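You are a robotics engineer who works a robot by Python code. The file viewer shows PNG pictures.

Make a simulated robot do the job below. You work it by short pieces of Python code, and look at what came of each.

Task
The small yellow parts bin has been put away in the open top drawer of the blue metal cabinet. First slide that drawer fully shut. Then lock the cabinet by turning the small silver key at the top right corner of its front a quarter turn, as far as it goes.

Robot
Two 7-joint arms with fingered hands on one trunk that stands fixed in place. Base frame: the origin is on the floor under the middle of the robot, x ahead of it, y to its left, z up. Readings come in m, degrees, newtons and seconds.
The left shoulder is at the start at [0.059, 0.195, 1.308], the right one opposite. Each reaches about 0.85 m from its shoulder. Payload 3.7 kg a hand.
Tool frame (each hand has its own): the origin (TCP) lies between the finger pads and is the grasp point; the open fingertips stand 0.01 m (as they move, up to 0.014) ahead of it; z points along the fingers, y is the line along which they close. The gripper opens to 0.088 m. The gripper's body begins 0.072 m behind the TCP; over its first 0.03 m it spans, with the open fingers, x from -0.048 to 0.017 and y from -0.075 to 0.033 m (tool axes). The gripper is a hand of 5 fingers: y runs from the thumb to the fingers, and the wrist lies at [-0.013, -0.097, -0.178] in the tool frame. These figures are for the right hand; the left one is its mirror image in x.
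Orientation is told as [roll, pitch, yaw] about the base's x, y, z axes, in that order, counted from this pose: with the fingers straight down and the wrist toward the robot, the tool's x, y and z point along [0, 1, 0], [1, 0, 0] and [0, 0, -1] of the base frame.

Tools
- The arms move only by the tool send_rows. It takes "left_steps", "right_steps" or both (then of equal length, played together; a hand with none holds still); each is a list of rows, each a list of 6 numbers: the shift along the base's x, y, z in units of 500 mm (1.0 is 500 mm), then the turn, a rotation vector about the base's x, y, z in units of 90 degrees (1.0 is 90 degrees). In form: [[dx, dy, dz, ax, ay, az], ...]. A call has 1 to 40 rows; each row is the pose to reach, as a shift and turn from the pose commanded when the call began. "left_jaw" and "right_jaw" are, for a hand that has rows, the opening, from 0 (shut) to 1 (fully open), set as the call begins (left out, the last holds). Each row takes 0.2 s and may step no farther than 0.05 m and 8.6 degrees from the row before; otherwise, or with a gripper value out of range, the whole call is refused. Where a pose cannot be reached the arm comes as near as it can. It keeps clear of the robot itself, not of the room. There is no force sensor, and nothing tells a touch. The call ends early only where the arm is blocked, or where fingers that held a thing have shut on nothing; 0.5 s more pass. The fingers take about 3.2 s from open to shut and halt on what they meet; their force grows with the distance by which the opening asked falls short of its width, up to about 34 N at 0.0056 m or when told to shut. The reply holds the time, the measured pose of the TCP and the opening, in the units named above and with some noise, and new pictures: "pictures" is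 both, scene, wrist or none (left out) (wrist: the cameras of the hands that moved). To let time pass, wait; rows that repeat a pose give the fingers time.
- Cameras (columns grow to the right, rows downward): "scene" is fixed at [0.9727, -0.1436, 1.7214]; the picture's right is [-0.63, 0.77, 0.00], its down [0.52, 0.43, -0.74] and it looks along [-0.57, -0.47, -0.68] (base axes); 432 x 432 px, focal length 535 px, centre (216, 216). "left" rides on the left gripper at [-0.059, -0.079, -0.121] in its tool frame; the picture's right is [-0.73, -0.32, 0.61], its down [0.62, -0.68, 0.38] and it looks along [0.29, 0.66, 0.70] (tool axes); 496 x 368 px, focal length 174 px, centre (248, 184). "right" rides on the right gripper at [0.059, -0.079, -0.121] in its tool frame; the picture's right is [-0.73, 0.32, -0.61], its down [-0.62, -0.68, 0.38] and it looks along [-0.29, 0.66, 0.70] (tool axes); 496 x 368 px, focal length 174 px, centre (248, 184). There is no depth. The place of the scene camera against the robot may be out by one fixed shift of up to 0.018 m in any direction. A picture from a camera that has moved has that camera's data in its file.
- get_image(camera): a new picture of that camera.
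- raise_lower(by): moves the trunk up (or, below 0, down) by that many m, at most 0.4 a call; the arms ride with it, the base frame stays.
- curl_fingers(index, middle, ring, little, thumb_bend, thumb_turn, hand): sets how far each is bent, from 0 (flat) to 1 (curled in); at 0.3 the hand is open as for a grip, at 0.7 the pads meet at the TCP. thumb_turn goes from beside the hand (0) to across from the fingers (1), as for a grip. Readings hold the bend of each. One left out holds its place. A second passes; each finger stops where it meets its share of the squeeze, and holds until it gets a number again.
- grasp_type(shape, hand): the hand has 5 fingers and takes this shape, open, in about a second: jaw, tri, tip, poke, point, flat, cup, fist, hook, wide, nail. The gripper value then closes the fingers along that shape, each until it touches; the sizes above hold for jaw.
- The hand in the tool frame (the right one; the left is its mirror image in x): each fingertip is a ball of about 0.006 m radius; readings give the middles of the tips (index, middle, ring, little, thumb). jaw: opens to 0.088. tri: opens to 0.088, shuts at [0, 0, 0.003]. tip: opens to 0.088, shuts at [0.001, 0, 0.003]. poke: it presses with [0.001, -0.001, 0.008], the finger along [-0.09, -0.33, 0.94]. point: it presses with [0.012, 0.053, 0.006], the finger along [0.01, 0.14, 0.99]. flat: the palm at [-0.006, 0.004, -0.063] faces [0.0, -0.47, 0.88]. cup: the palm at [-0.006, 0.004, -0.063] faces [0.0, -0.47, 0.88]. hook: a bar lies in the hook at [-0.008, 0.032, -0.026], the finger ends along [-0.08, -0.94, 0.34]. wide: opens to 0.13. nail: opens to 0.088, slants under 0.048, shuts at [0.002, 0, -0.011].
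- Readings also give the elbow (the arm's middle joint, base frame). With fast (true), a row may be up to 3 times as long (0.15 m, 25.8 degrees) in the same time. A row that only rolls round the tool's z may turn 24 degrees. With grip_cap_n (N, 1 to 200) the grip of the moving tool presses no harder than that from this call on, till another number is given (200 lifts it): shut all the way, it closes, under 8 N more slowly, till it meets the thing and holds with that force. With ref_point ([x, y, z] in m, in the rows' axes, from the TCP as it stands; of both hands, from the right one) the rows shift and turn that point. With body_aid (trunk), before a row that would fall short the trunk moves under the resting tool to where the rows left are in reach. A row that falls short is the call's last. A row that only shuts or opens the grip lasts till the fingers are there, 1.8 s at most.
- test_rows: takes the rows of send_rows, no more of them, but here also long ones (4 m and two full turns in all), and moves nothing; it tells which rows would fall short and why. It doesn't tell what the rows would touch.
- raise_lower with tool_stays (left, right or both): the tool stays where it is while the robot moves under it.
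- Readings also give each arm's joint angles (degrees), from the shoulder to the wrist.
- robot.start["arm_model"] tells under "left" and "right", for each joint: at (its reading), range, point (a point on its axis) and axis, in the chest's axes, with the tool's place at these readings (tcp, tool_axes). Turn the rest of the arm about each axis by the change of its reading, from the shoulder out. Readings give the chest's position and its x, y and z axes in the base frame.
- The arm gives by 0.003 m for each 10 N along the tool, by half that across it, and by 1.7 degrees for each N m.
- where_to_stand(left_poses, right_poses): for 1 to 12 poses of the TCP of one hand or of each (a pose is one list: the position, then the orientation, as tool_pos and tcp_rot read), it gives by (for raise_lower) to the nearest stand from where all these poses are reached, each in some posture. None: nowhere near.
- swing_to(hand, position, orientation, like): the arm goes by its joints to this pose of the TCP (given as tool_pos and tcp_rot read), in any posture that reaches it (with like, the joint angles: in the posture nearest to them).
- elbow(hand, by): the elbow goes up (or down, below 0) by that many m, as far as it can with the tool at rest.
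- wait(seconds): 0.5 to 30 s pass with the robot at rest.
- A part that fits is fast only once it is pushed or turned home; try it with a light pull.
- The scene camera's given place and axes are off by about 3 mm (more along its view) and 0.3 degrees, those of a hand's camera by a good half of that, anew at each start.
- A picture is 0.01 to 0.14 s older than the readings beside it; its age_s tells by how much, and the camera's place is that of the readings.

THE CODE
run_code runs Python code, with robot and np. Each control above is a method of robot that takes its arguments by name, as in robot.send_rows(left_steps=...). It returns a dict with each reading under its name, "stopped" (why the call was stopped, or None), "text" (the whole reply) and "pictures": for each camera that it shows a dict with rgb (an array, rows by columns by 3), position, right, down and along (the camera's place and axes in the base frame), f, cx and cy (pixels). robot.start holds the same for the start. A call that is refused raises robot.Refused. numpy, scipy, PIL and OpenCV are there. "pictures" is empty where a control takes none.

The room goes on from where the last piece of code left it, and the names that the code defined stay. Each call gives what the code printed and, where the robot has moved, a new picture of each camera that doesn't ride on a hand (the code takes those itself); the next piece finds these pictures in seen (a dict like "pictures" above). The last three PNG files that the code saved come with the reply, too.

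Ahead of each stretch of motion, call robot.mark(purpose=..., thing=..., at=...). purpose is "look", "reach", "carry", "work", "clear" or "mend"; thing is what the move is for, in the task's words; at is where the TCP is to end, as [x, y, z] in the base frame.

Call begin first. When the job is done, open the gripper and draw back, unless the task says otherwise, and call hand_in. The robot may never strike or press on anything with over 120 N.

Request:
begin()

```text
The code runs in /workdir/runs/start0.
clock: 0.0
left_tool_pos: [0.5978, -0.0148, 1.1641]
left_tcp_rot: [0.0, 0.0, -0.1]
left_width: 0.0873
left_shape: jaw
left_bend: [0.3, 0.3, 0.3, 0.3, 0.3, 0.97]
left_fingertips: [[-0.0056, 0.0491, 0.0021], [0.0086, 0.0504, 0.002], [0.0232, 0.0494, 0.0003], [0.0358, 0.0479, -0.016], [0.0002, -0.0506, 0.0013]]
left_joint angles: [78.8, 17.0, -67.2, 93.0, 43.1, -94.7, 64.0]
left_elbow: [0.3804, 0.265, 1.2461]
right_tool_pos: [0.2867, -0.4185, 1.1446]
right_tcp_rot: [-0.1, 0.1, 0.0]
right_width: 0.0879
right_shape: jaw
right_bend: [0.3, 0.3, 0.3, 0.3, 0.3, 0.97]
right_fingertips: [[0.005, 0.0492, 0.0013], [-0.0089, 0.0491, 0.0027], [-0.0232, 0.0498, 0.0005], [-0.0362, 0.048, -0.0168], [0.0, -0.05, 0.0008]]
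right_joint angles: [19.4, 145.4, -58.4, 141.1, 52.9, 0.0, 62.7]
right_elbow: [-0.0053, -0.4047, 1.5602]
trunk travel left (down, up): [-0.325, 0.091]
chest position: [0.0399, -0.0001, 1.3087]
chest axes: [[0.9995, -0.0004, -0.0307], [0.0004, 1.0, 0.0], [0.0307, 0.0, 0.9995]]
at 0 s; pictures: scene
```

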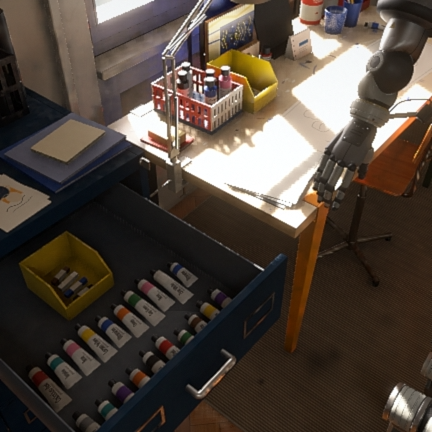

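```python
from PIL import Image
import json
print(robot.start.keys())
print(robot.start['arm_model'])
def save(p,name,s=2):
    im=Image.fromarray(p['rgb']); im=im.resize((im.width*s,im.height*s),Image.LANCZOS); im.save(name)
P={}
for c in ['scene','left','right']:
    r=robot.get_image(camera=c)
    p=r['pictures'][c]; P[c]=p
    print(c,{k:v for k,v in p.items() if k!='rgb'})
    save(p,c+'.png',3 if c=='scene' else 2)
```

```text
dict_keys(['stopped', 'text', 'clock', 'left_tool_pos', 'left_tcp_rot', 'left_width', 'left_shape', 'left_bend', 'left_fingertips', 'left_joint angles', 'left_elbow', 'right_tool_pos', 'right_tcp_rot', 'right_width', 'right_shape', 'right_bend', 'right_fingertips', 'right_joint angles', 'right_elbow', 'trunk travel left (down, up)', 'chest position', 'chest axes', 'pictures', 'arm_model'])
{'left': {'at': [78.84, 17.01, -67.22, 92.99, 43.08, -94.67, 64.02], 'range': [[-66.0, 170.0], [-23.0, 147.0], [-147.0, 147.0], [2.0, 144.0], [-164.0, 164.0], [-115.0, 115.0], [-172.0, 172.0]], 'point': [[0.02, 0.125, 0.0], [0.02, 0.195, 0.0], [0.1137, 0.2242, -0.0185], [0.3424, 0.2659, -0.0518], [0.3996, 0.1853, -0.0237], [0.4602, -0.0018, 0.0466], [0.4946, -0.0018, 0.0037]], 'axis': [[0.0, -1.0, 0.0], [0.1936, 0.0, 0.9811], [-0.9381, -0.2926, 0.1851], [-0.0674, -0.3702, -0.9265], [-0.2903, 0.8957, -0.3368], [-0.7012, -0.4386, -0.5621], [-0.6254, -0.0002, 0.7803]], 'slides': [False, False, False, False, False, False, False], 'tcp': [0.5624, -0.0144, -0.1282], 'tool_axes': [[-0.0006, 1.0, -0.0002], [0.9996, 0.0006, 0.0299], [0.0299, -0.0002, -0.9996]]}, 'right': {'at': [19.44, 145.44, -58.39, 141.07, 52.89, 0.02, 62.66], 'range': [[-66.0, 170.0], [-23.0, 147.0], [-147.0, 147.0], [2.0, 144.0], [-164.0, 164.0], [-115.0, 115.0], [-172.0, 172.0]], 'point': [[0.02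, -0.125, 0.0], [0.02, -0.195, 0.0], [-0.0074, -0.2516, 0.0775], [-0.0516, -0.4048, 0.25], [0.02, -0.4318, 0.1813], [0.1505, -0.4317, 0.0182], [0.1848, -0.4317, -0.0247]], 'axis': [[0.0, -1.0, 0.0], [-0.943, 0.0, -0.3329], [-0.2741, -0.5673, 0.7766], [0.7041, 0.4316, 0.5638], [0.6248, 0.0006, -0.7808], [0.6938, -0.459, 0.5549], [0.6249, 0.0009, -0.7807]], 'slides': [False, False, False, False, False, False, False], 'tcp': [0.2525, -0.4189, -0.1567], 'tool_axes': [[-0.0007, 1.0, 0.0006], [0.9996, 0.0007, 0.0293], [0.0293, 0.0006, -0.9996]]}}
scene {'position': array([ 0.9727, -0.1436,  1.7214]), 'right': array([-0.6343,  0.7731,  0.    ]), 'down': array([ 0.5218,  0.4282, -0.7378]), 'along': array([-0.5704, -0.468 , -0.675 ]), 'f': 535.0, 'cx': 216.0, 'cy': 216.0, 'age_s': 0.046}
left {'position': array([ 0.5191, -0.0734,  1.2833]), 'right': array([-0.3234, -0.7266, -0.6061]), 'down': array([-0.682 ,  0.623 , -0.3829]), 'along': array([ 0.6559,  0.2895, -0.6971]), 'f': 173.5, 'cx': 248.0, 'cy': 184.0, 'age_s': 0.032}
right {'position': array([ 0.2072, -0.3599,  1.2673]), 'right': array([ 0.3234, -0.7258,  0.6072]), 'down': array([-0.6818, -0.6236, -0.3823]), 'along': array([ 0.6561, -0.2904, -0.6966]), 'f': 173.5, 'cx': 248.0, 'cy': 184.0, 'age_s': 0.022}
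at 0 s; pictures: scene.png, left.png, right.png
```

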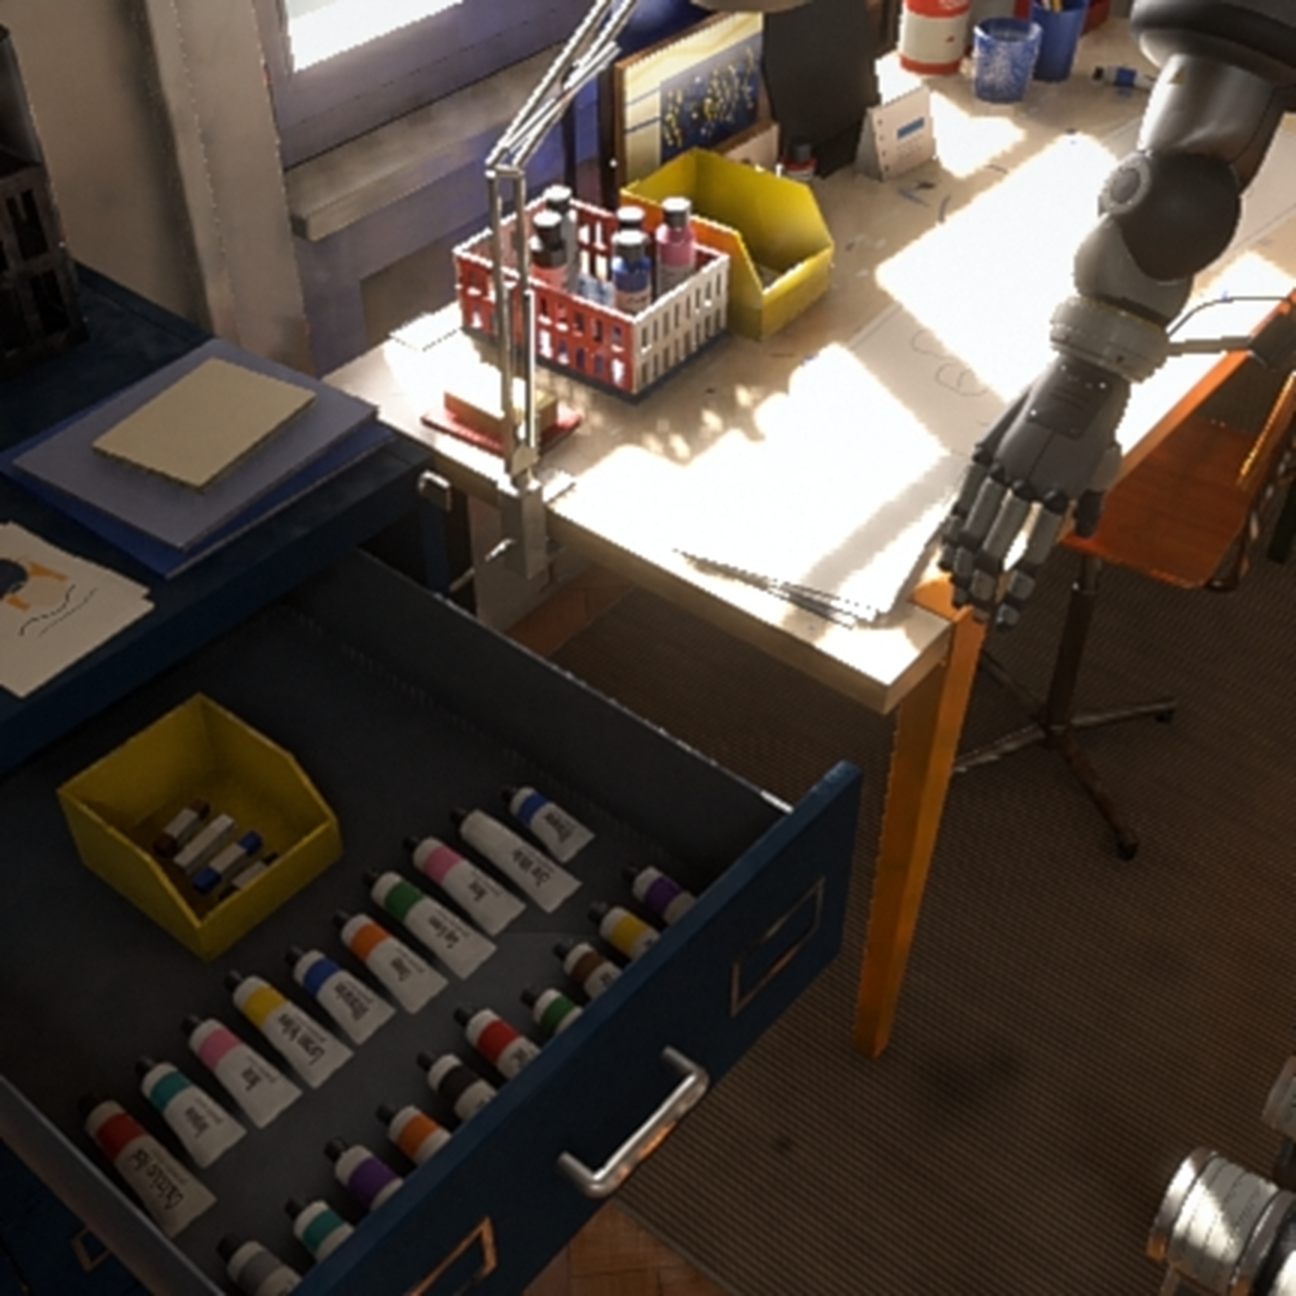

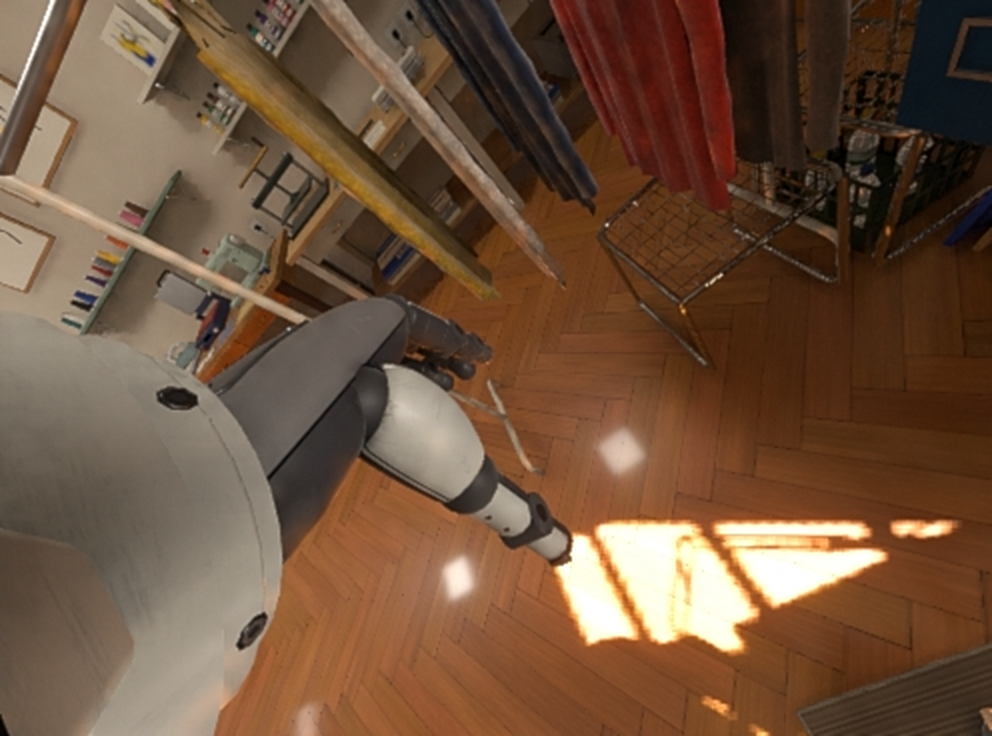

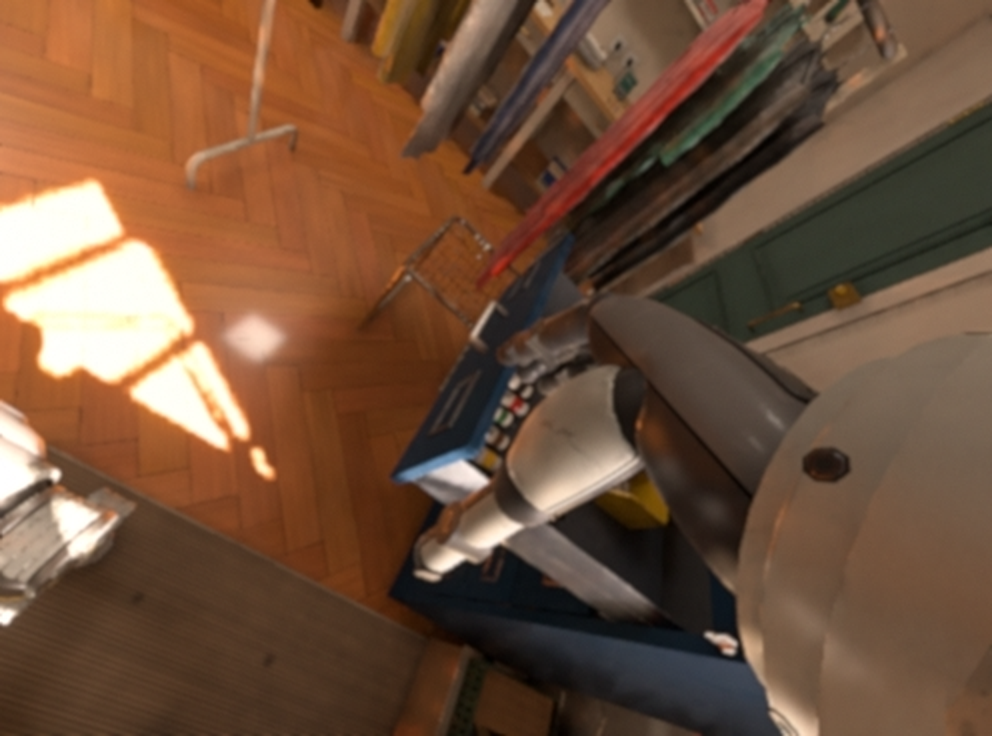

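```python
from PIL import ImageDraw
def crop(p,box,name,s=8,gamma=0.6,grid=10):
    a=(p['rgb'].astype(float)/255)**gamma*255
    im=Image.fromarray(a.astype(np.uint8)).crop(box)
    im=im.resize((im.width*s,im.height*s),Image.BICUBIC)
    d=ImageDraw.Draw(im)
    if grid:
        for x in range((box[0]//grid+1)*grid,box[2],grid):
            d.line([((x-box[0])*s,0),((x-box[0])*s,8)],fill=(0,255,0)); d.text(((x-box[0])*s+2,8),str(x),fill=(0,255,0))
        for y in range((box[1]//grid+1)*grid,box[3],grid):
            d.line([(0,(y-box[1])*s),(8,(y-box[1])*s)],fill=(0,255,0)); d.text((10,(y-box[1])*s-4),str(y),fill=(0,255,0))
    im.save(name); return im
def avg(cam,n=8):
    ps=[robot.get_image(camera=cam)['pictures'][cam] for i in range(n)]
    p=dict(ps[0]); p['rgb']=np.mean([q['rgb'].astype(float) for q in ps],0)
    for k in ['position','right','down','along']: p[k]=np.mean([q[k] for q in ps],0)
    return p
S0=avg('scene'); R0=avg('right'); L0=avg('left',3)
crop(S0,(120,135,180,215),'a.png',14,0.5)
crop(R0,(180,100,400,368),'b.png',5,0.6,20)
crop(S0,(0,100,320,432),'c.png',4,0.5,20)
```

```text
at 0 s; pictures: a.png, b.png, c.png
```

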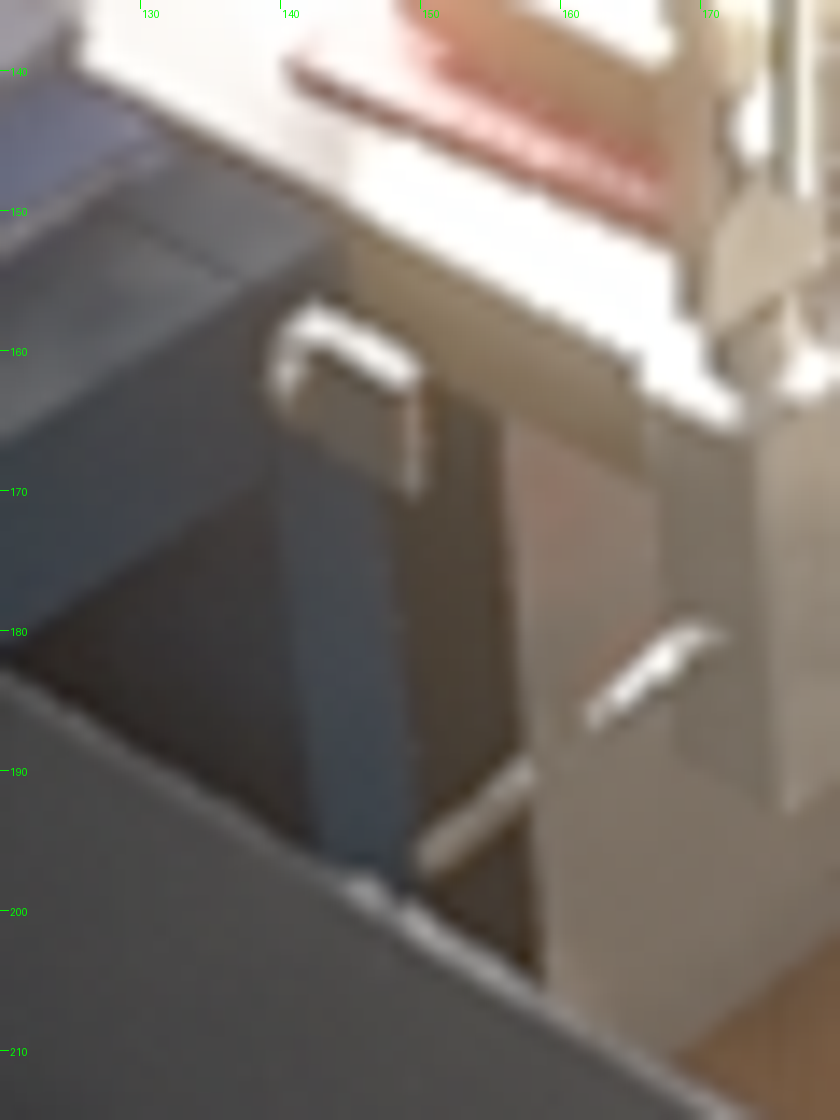

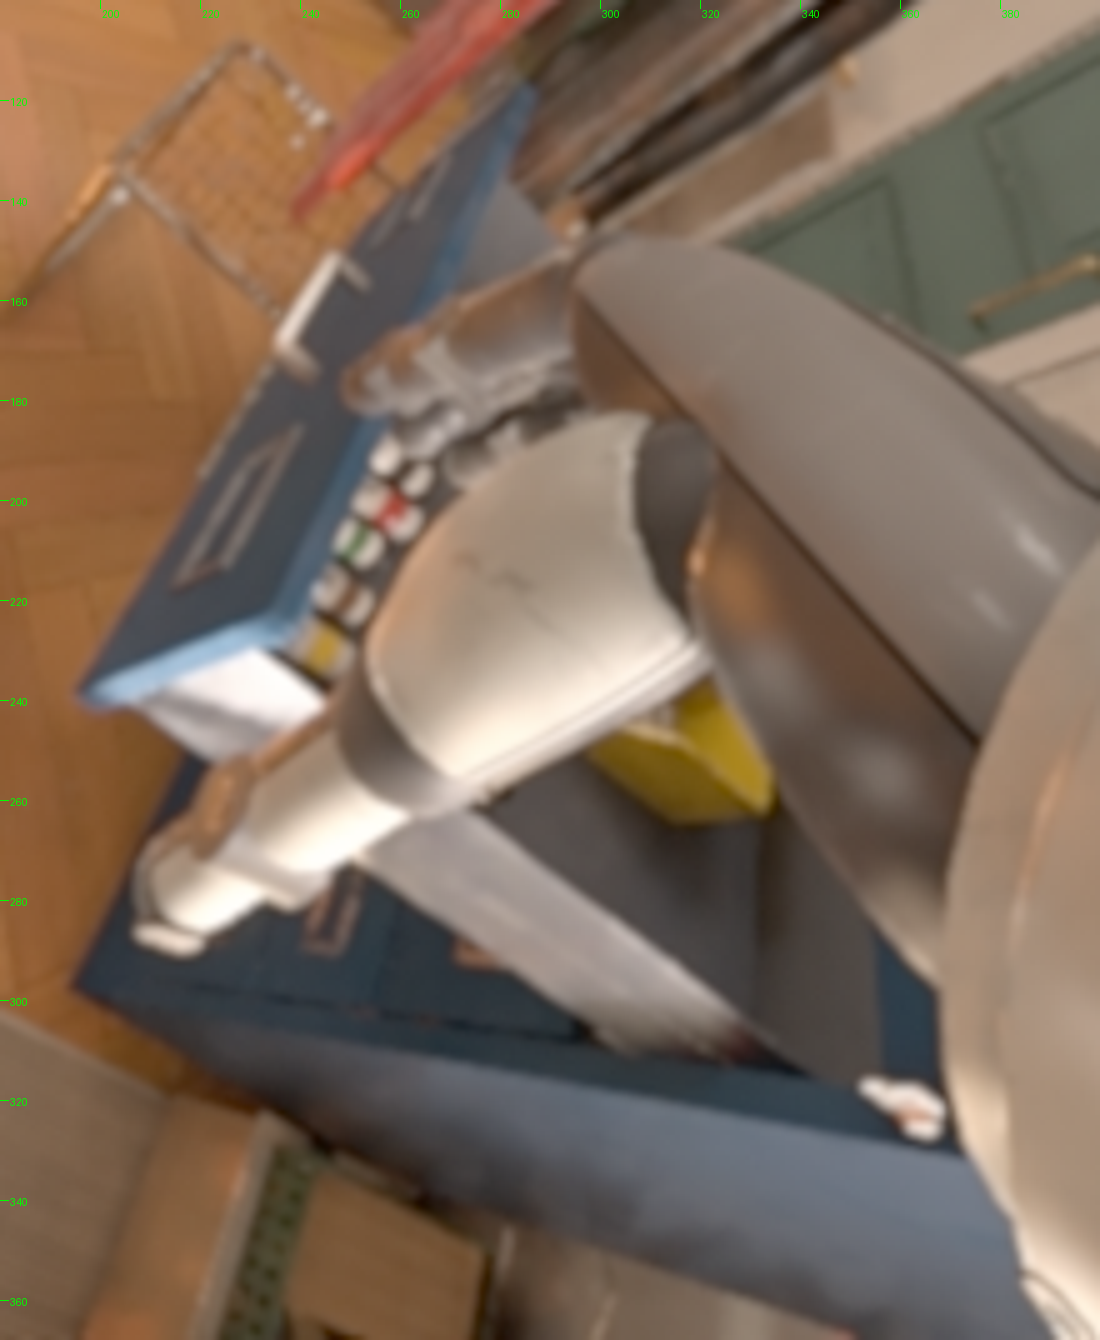

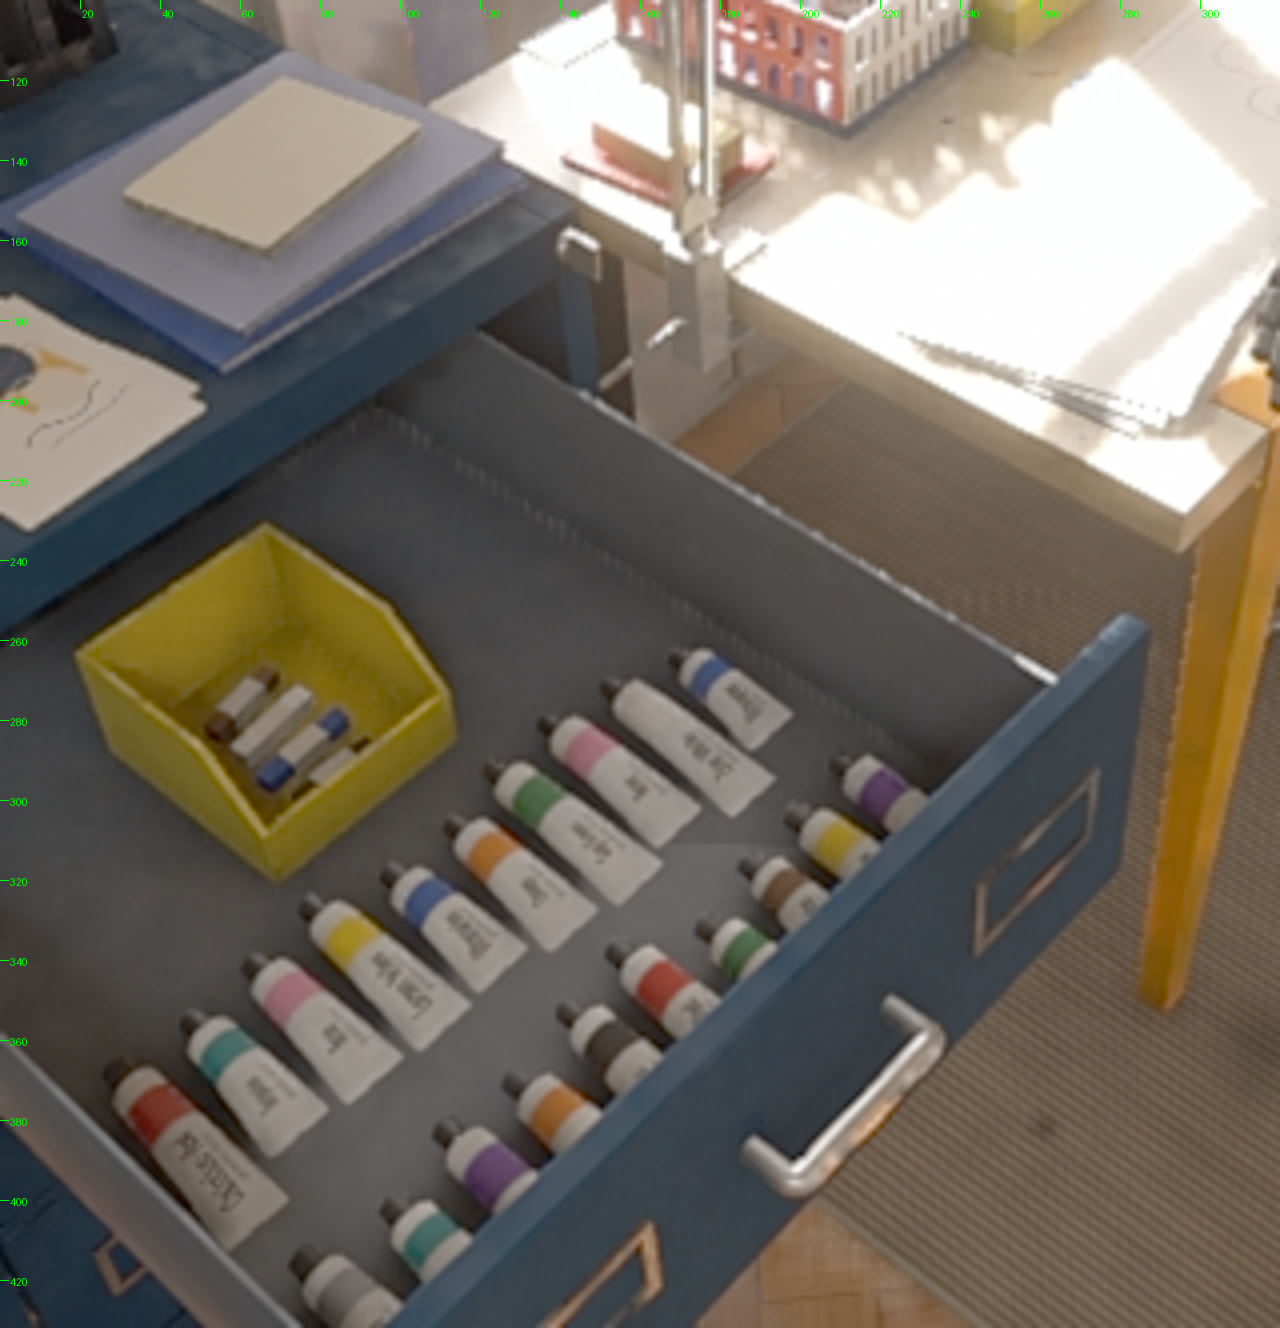

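```python
def ray(p,u,v):
    d=np.array(p['along'])+(u-p['cx'])/p['f']*np.array(p['right'])+(v-p['cy'])/p['f']*np.array(p['down'])
    return np.array(p['position']),d/np.linalg.norm(d)
def tri(*obs):
    A=np.zeros((3,3));b=np.zeros(3);rs=[]
    for p,u,v in obs:
        o,d=ray(p,u,v); M=np.eye(3)-np.outer(d,d); A+=M;b+=M@o; rs.append((o,M))
    X=np.linalg.solve(A,b)
    return X.round(4),[(M@(X-o)).round(4) for o,M in rs]
def proj(p,X):
    d=np.array(X)-p['position']; z=d@p['along']
    return np.array([p['cx']+p['f']*(d@p['right'])/z,p['cy']+p['f']*(d@p['down'])/z]).T
def hit(p,u,v,ax,val):
    o,d=ray(p,u,v); return (o+d*(val-o[ax])/d[ax]).round(4)
pts={'front top right outer':((286.5,256.5),(229,224.5)),
'front bottom right':((279.5,318),(196,238)),
'handle R corner':((233,360),(236.5,168.5)),
'handle L corner':((198.5,396),(247,151.5)),
'handle R base':((222.5,351),(242,175)),
'handle L base':((187.5,386),(253,157)),
'key tip top':((149.5,161.5),(361,317)),
'key tip bottom':((149.5,170),(352.5,316.5)),
'label TR':((274.3,292),(224.5,213)),
'label BL':((244,338),(232,192)),
'label TL':((245,321),(240,185)),
'label BR':((273,309),(214.5,217.5)),
'bin corner':((66.5,231),(334,261)),
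}
for k,(a,b) in pts.items(): print(k,tri((S0,*a),(R0,*b)))
print('cab bottom corner',hit(R0,195,297,2,0))
crop(R0,(335,295,385,345),'a.png',20,1.0,5)
crop(L0,(416,0,496,100),'b.png',10,0.6,10)
from scipy.spatial.transform import Rotation as Ro
R_0=np.array([[0,1,0],[1,0,0],[0,0,-1.]]).T
def Rtool(rpy): return Ro.from_euler('xyz',rpy,degrees=True).as_matrix()@R_0
st=robot.start
Rr=Rtool(st['right_tcp_rot'])
im=crop(S0,(295,130,385,220),'c.png',12,0.6,10); d=ImageDraw.Draw(im)
for t in st['right_fingertips']:
    uv=proj(S0,np.array(st['right_tool_pos'])+Rr@t); print(uv); x,y=(uv-[295,130])*12; d.ellipse([x-4,y-4,x+4,y+4],fill=(255,0,0))
im.save('c.png')
```

```text
front top right outer (array([ 0.3577, -0.4769,  0.9897]), [array([-0.    ,  0.0007, -0.0003]), array([ 0.    , -0.0007,  0.0003])])
front bottom right (array([ 0.3642, -0.4765,  0.8134]), [array([ 0.0004, -0.0045,  0.0013]), array([-0.0004,  0.0045, -0.0013])])
handle R corner (array([ 0.5561, -0.4505,  0.9135]), [array([ 0.0002, -0.003 ,  0.001 ]), array([-0.0002,  0.003 , -0.001 ])])
handle L corner (array([ 0.6453, -0.4521,  0.914 ]), [array([ 0.0002, -0.0027,  0.001 ]), array([-0.0002,  0.0027, -0.001 ])])
handle R base (array([ 0.5527, -0.4759,  0.9119]), [array([ 0.0001, -0.0024,  0.0009]), array([-0.0001,  0.0024, -0.0009])])
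handle L base (array([ 0.6437, -0.478 ,  0.9154]), [array([ 0.0001, -0.0032,  0.0013]), array([-0.0001,  0.0032, -0.0013])])
key tip top (array([ 0.3433, -0.846 ,  1.0317]), [array([-0.001 , -0.0014,  0.0023]), array([ 0.001 ,  0.0014, -0.0023])])
key tip bottom (array([ 0.3435, -0.849 ,  1.0095]), [array([-0.0015, -0.0023,  0.0036]), array([ 0.0015,  0.0023, -0.0036])])
label TR (array([ 0.4023, -0.4727,  0.9358]), [array([ 0.0002, -0.0033,  0.0012]), array([-0.0002,  0.0033, -0.0012])])
label BL (array([ 0.495 , -0.4755,  0.8919]), [array([ 0.0003, -0.0065,  0.0024]), array([-0.0003,  0.0065, -0.0024])])
label TL (array([ 0.4931, -0.4735,  0.9398]), [array([ 0.0001, -0.0033,  0.0013]), array([-0.0001,  0.0033, -0.0013])])
label BR (array([ 0.4039, -0.4712,  0.8875]), [array([ 0.0003, -0.004 ,  0.0014]), array([-0.0003,  0.004 , -0.0014])])
bin corner (array([ 0.5283, -0.9331,  0.9116]), [array([-0.0015, -0.0033,  0.0041]), array([ 0.0015,  0.0033, -0.0041])])
cab bottom corner [ 0.3341 -0.8919 -0.    ]
[334.73384464 203.07013228]
[327.2899627  200.16971782]
[319.79678368 195.81988818]
[314.96884651 184.10454792]
[361.00937591 172.85437274]
at 0 s; pictures: a.png, b.png, c.png
```

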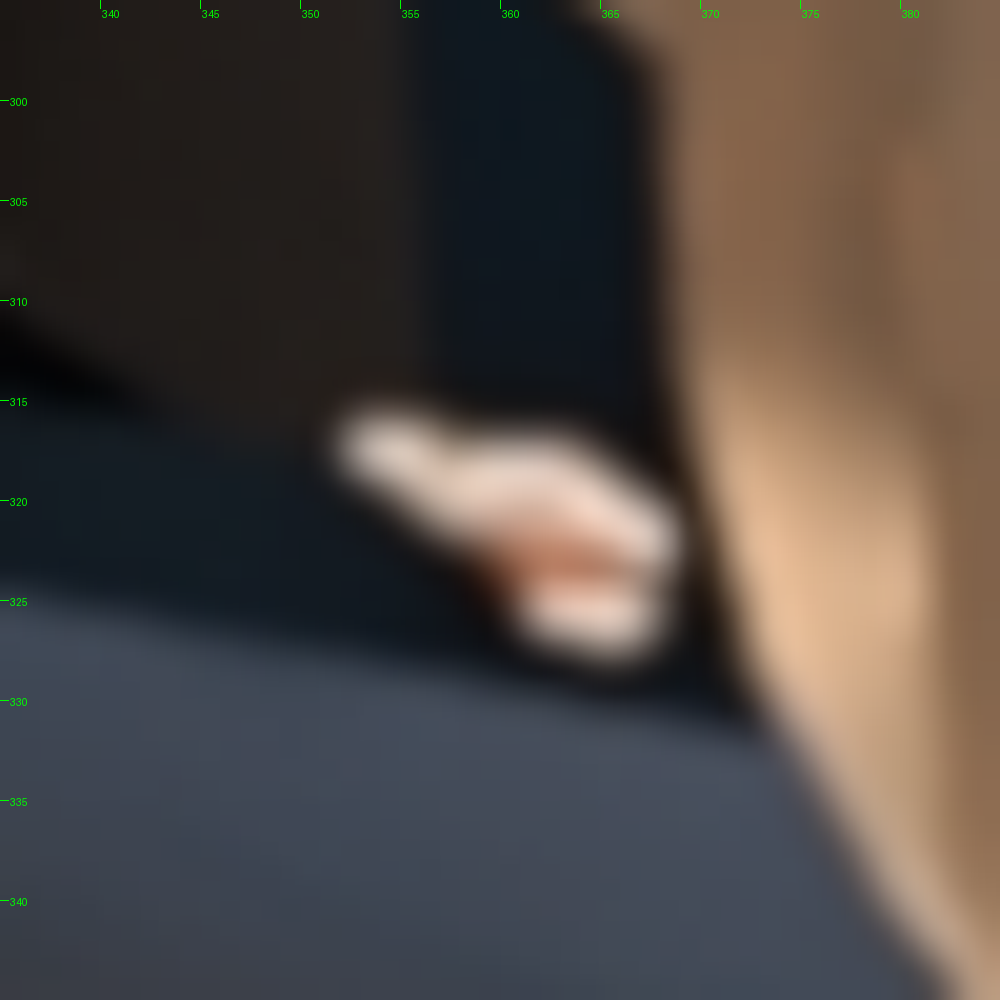

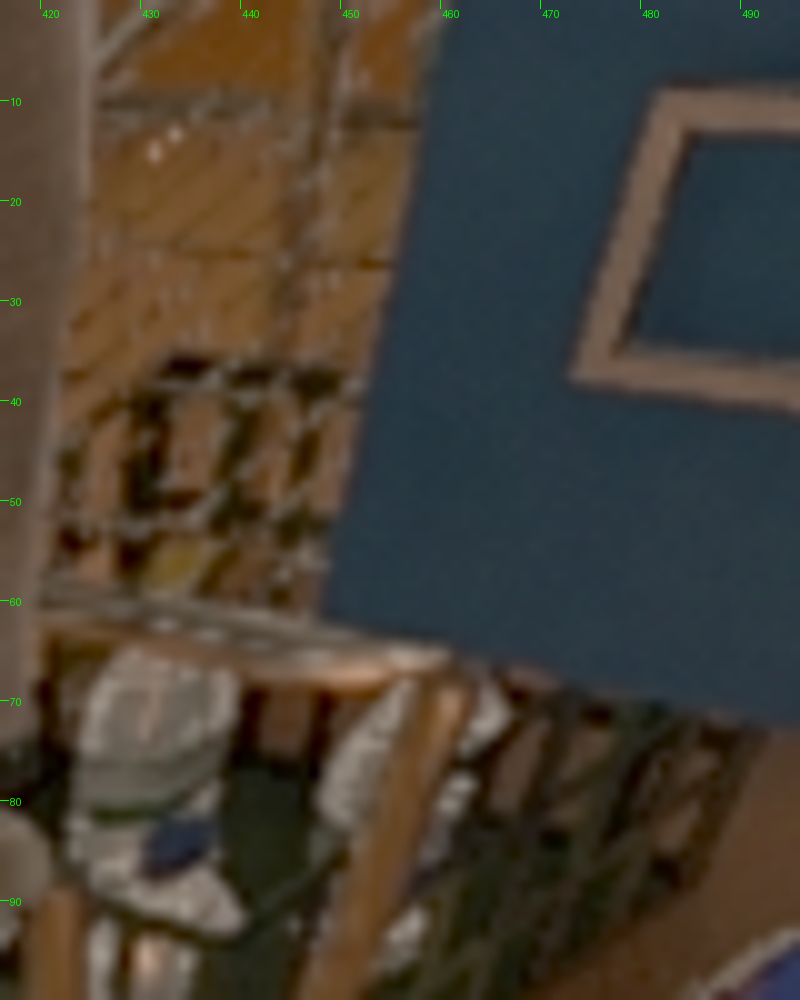

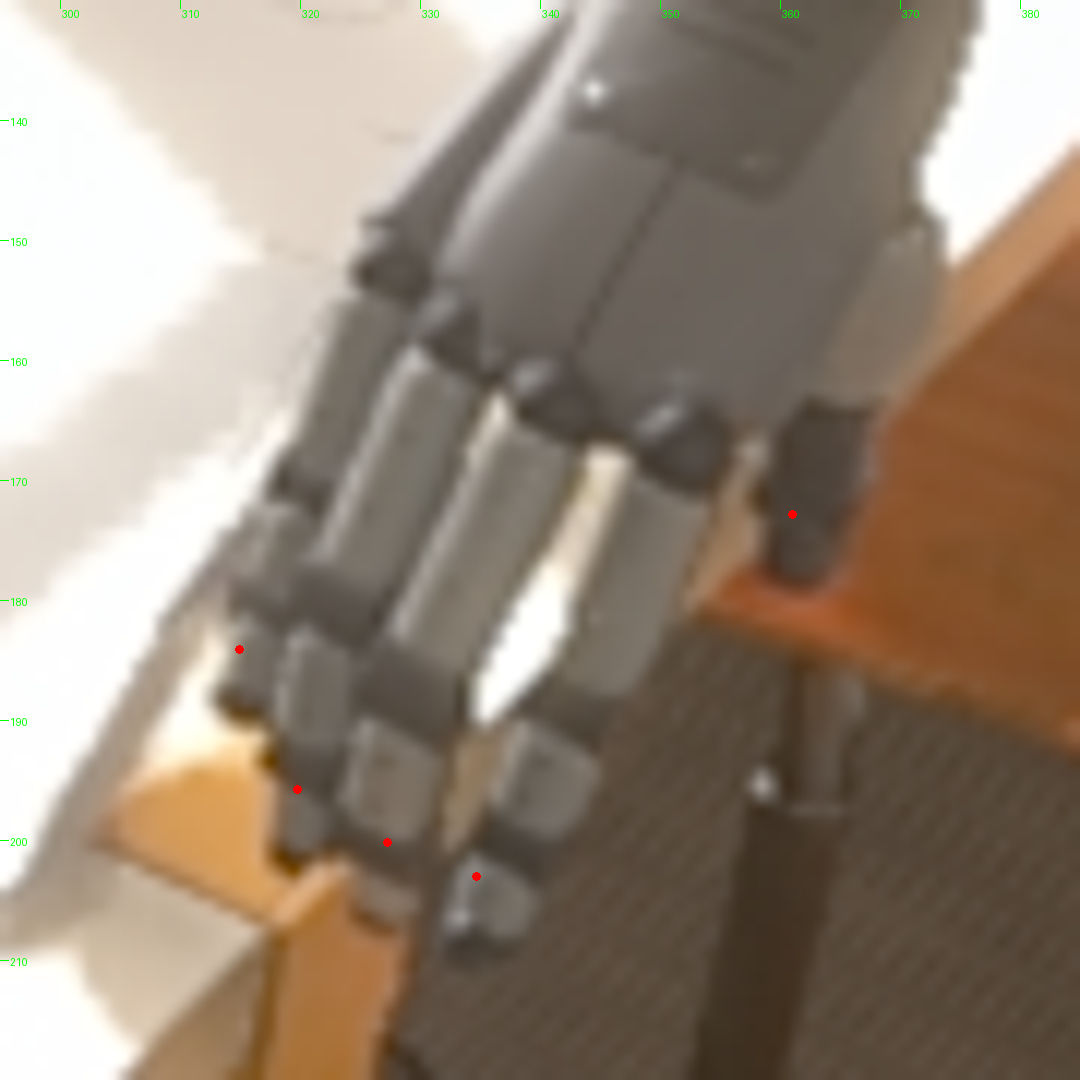

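```python
np.set_printoptions(precision=4,suppress=True,linewidth=160)
leg=hit(S0,291,351,2,0); print('leg',leg)
print('desk corner',hit(S0,295.5,228,0,leg[0]+0.03))
for z in (0.72,0.75,0.78): print('lamp',hit(S0,175,162,2,z),'desk corners',hit(S0,295.5,228,2,z),hit(S0,316,207,2,z))
def rpy(R): return Ro.from_matrix(R@R_0.T).as_euler('xyz',degrees=True)
def frame(y,z):
    z=np.array(z,float);z/=np.linalg.norm(z);y=np.array(y,float);y-=z*(y@z);y/=np.linalg.norm(y)
    return np.array([np.cross(y,z),y,z]).T
def pose(p,R): return [float(x) for x in list(p)+list(rpy(R))]
K=np.array([0.343,-0.862,1.02])
def rot(ax,deg): return Ro.from_rotvec(np.radians(deg)*np.array(ax,float)/np.linalg.norm(ax)).as_matrix()
import warnings; warnings.filterwarnings('ignore')
for nm,y in [('thumb+x',[-1,0,0]),('thumb up',[0,0,-1]),('thumb -x',[1,0,0]),('thumb down',[0,0,1])]:
    r=robot.where_to_stand(right_poses=[pose(K,frame(y,[0,-1,0]))]); print(nm,r['text'])
for x in (0.42,0.5,0.55,0.6):
  for z in (0.914,0.96):
    r=robot.where_to_stand(right_poses=[pose([x,-0.875 if x<0.55 else -0.84,z],frame([1,0,0],[0,-1,-0.2]))]); print(x,z,r['text'])
```

```text
leg [-0.082  -0.6465  0.    ]
desk corner [-0.052  -0.6827  0.6361]
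lamp [ 0.0148 -1.0949  0.72  ] desk corners [ 0.0272 -0.641   0.72  ] [-0.0818 -0.6434  0.72  ]
lamp [ 0.0435 -1.0664  0.75  ] desk corners [ 0.0555 -0.6261  0.75  ] [-0.0502 -0.6284  0.75  ]
lamp [ 0.0722 -1.0379  0.78  ] desk corners [ 0.0838 -0.6112  0.78  ] [-0.0186 -0.6135  0.78  ]
thumb+x by: -0.2
thumb up by: -0.2
thumb -x by: -0.2
thumb down by: -0.2
0.42 0.914 by: -0.2
0.42 0.96 by: -0.2
0.5 0.914 by: -0.2
0.5 0.96 by: -0.2
0.55 0.914 by: -0.2
0.55 0.96 by: -0.2
0.6 0.914 by: -0.2
0.6 0.96 by: -0.2
at 0 s; pictures: scene
```

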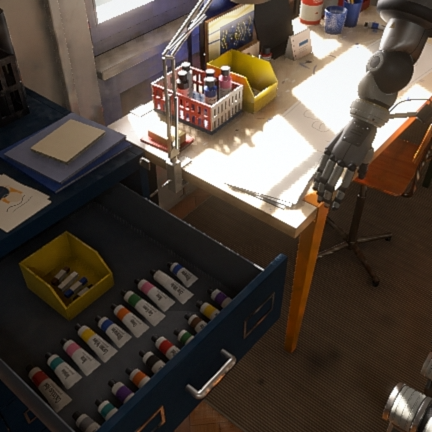

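```python
from scipy.optimize import least_squares
AM=robot.start['arm_model']['right']
q_at=np.array(AM['at']); RNG=np.array(AM['range']); PT=np.array(AM['point']); AX=np.array(AM['axis']); AX/=np.linalg.norm(AX,axis=1)[:,None]
def rodr(a,t):
    Kx=np.array([[0,-a[2],a[1]],[a[2],0,-a[0]],[-a[1],a[0],0]]); return np.eye(3)+np.sin(t)*Kx+(1-np.cos(t))*Kx@Kx
def fk(q,chest):
    R=np.array(chest[1]).T.copy(); t=np.array(chest[0],float); pts=[]
    for i in range(7):
        pts.append(R@PT[i]+t)
        Ri=rodr(AX[i],np.radians(q[i]-q_at[i])); t=t+R@(PT[i]-Ri@PT[i]); R=R@Ri
    return R@np.array(AM['tcp'])+t, R@np.array(AM['tool_axes']).T, np.array(pts)
ch0=(st['chest position'],st['chest axes'])
print(fk(st['right_joint angles'],ch0))
import time
t=time.time()
for d in [(1,0,0),(0,-1,0),(1,-1,0),(1,-1,-0.5),(0.3,-0.3,-1)]:
    d=np.array(d,float); d/=np.linalg.norm(d)
    # hand stretched along d
    w=-np.array([-0.013,-0.097,-0.178]); w/=np.linalg.norm(w)
    Rr=Ro.align_vectors([d],[R_0@w])[0].as_matrix()@R_0
    out=[]
    for s in np.arange(0.78,1.3,0.03):
        r=robot.where_to_stand(right_poses=[pose(np.array([0.059,-0.195,1.15])+d*s,Rr)]); out.append((round(s,2),r['by']))
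    print(d,[(float(a),b) for a,b in out])
print(time.time()-t)
```

```text
(array([ 0.2871, -0.4188,  1.1439]), array([[ 0.0002,  1.    , -0.0026],
       [ 1.    , -0.0002,  0.002 ],
       [ 0.002 , -0.0026, -1.    ]]), array([[ 0.0598, -0.1251,  1.3081],
       [ 0.0598, -0.1951,  1.3081],
       [ 0.0348, -0.2518,  1.3864],
       [-0.0039, -0.4051,  1.5601],
       [ 0.0654, -0.432 ,  1.4891],
       [ 0.1907, -0.4317,  1.3219],
       [ 0.2236, -0.4317,  1.278 ]]))
[1. 0. 0.] [(0.78, -0.2), (0.81, -0.2), (0.84, -0.2), (0.87, -0.2), (0.9, -0.2), (0.93, -0.2), (0.96, None), (0.99, None), (1.02, None), (1.05, None), (1.08, None), (1.11, None), (1.14, None), (1.17, None), (1.2, None), (1.23, None), (1.26, None), (1.29, None)]
[ 0. -1.  0.] [(0.78, -0.1), (0.81, None), (0.84, None), (0.87, None), (0.9, None), (0.93, None), (0.96, None), (0.99, None), (1.02, None), (1.05, None), (1.08, None), (1.11, None), (1.14, None), (1.17, None), (1.2, None), (1.23, None), (1.26, None), (1.29, None)]
[ 0.7071 -0.7071  0.    ] [(0.78, -0.2), (0.81, -0.2), (0.84, -0.2), (0.87, -0.2), (0.9, -0.2), (0.93, None), (0.96, None), (0.99, None), (1.02, None), (1.05, None), (1.08, None), (1.11, None), (1.14, None), (1.17, None), (1.2, None), (1.23, None), (1.26, None), (1.29, None)]
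[ 0.6667 -0.6667 -0.3333] [(0.78, -0.2), (0.81, -0.2), (0.84, -0.2), (0.87, -0.2), (0.9, -0.2), (0.93, None), (0.96, None), (0.99, None), (1.02, None), (1.05, None), (1.08, None), (1.11, None), (1.14, None), (1.17, None), (1.2, None), (1.23, None), (1.26, None), (1.29, None)]
[ 0.2762 -0.2762 -0.9206] [(0.78, -0.2), (0.81, -0.2), (0.84, -0.2), (0.87, -0.2), (0.9, None), (0.93, None), (0.96, None), (0.99, None), (1.02, None), (1.05, None), (1.08, None), (1.11, None), (1.14, None), (1.17, None), (1.2, None), (1.23, None), (1.26, None), (1.29, None)]
4.491612672805786
at 0 s; pictures: scene
```

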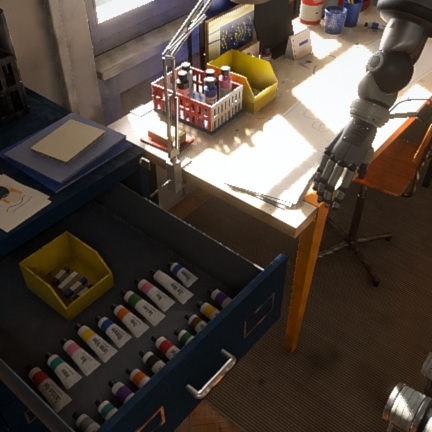

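```python
def q_by(c,d,s):
    w=-np.array([-0.013,-0.097,-0.178]); w/=np.linalg.norm(w)
    Rr=Ro.align_vectors([d],[R_0@w])[0].as_matrix()@R_0
    return robot.where_to_stand(right_poses=[pose(c+d*s,Rr)])['by']
B=[]
c=np.array([0.15,-0.195,1.15])
for d in [(1,0,0),(1,-1,0),(1,-1,-0.5),(0.3,-0.3,-1),(1,0,-1),(0.5,-1,-0.3),(0.3,-1,-1),(1,-0.3,0.3),(1,0.3,-0.3),(0.3,-1,-0.2),(0,-1,0.4),(0.3,-0.3,1),(0.2,-1,1),(1,-0.2,1.5)]:
    d=np.array(d,float); d/=np.linalg.norm(d); lo,hi=0.6,1.2; b=None
    for i in range(9):
        m=(lo+hi)/2; r=q_by(c,d,m)
        if r is None: hi=m
        else: lo=m;b=r
    print(d,lo,b,c+d*lo); B.append((b,c+d*lo))
for lev in set(b for b,_ in B):
    X=np.array([x for b,x in B if b==lev])
    if len(X)>=3:
        s=least_squares(lambda v:np.linalg.norm(X-[v[0],-0.195,v[1]],axis=1)-v[2],[0.1,1.1,0.8]); print(lev,s.x,s.fun)
```

```text
[1. 0. 0.] 0.8648437499999999 -0.2 [ 1.0148 -0.195   1.15  ]
[ 0.7071 -0.7071  0.    ] 0.8484375 -0.2 [ 0.7499 -0.7949  1.15  ]
[ 0.6667 -0.6667 -0.3333] 0.8636718749999999 -0.2 [ 0.7258 -0.7708  0.8621]
[ 0.2762 -0.2762 -0.9206] 0.873046875 -0.2 [ 0.3911 -0.4361  0.3463]
[ 0.7071  0.     -0.7071] 0.8871093749999999 -0.2 [ 0.7773 -0.195   0.5227]
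[ 0.4319 -0.8639 -0.2592] 0.84609375 -0.2 [ 0.5155 -0.9259  0.9307]
[ 0.2075 -0.6917 -0.6917] 0.8566406249999998 -0.2 [ 0.3278 -0.7876  0.5574]
[ 0.9206 -0.2762  0.2762] 0.844921875 -0.2 [ 0.9278 -0.4283  1.3833]
[ 0.9206  0.2762 -0.2762] 0.8753906249999999 -0.2 [0.9559 0.0468 0.9082]
[ 0.2822 -0.9407 -0.1881] 0.834375 -0.2 [ 0.3855 -0.9799  0.993 ]
[ 0.     -0.9285  0.3714] 0.8472656249999999 0.0 [ 0.15   -0.9817  1.4647]
[ 0.2762 -0.2762  0.9206] 0.91875 0.0 [ 0.4037 -0.4487  1.9958]
[ 0.14   -0.7001  0.7001] 0.8917968749999998 0.0 [ 0.2749 -0.8194  1.7744]
[ 0.5513 -0.1103  0.827 ] 0.871875 0.0 [ 0.6307 -0.2911  1.871 ]
-0.2 [0.2043 1.0987 0.8121] [ 0.      0.0004 -0.0001 -0.0002  0.0003 -0.0002 -0.0001 -0.0004 -0.      0.0003]
0.0 [0.0557 1.3138 0.8064] [ 0.0001  0.0001 -0.0002 -0.    ]
at 0 s; pictures: scene
```

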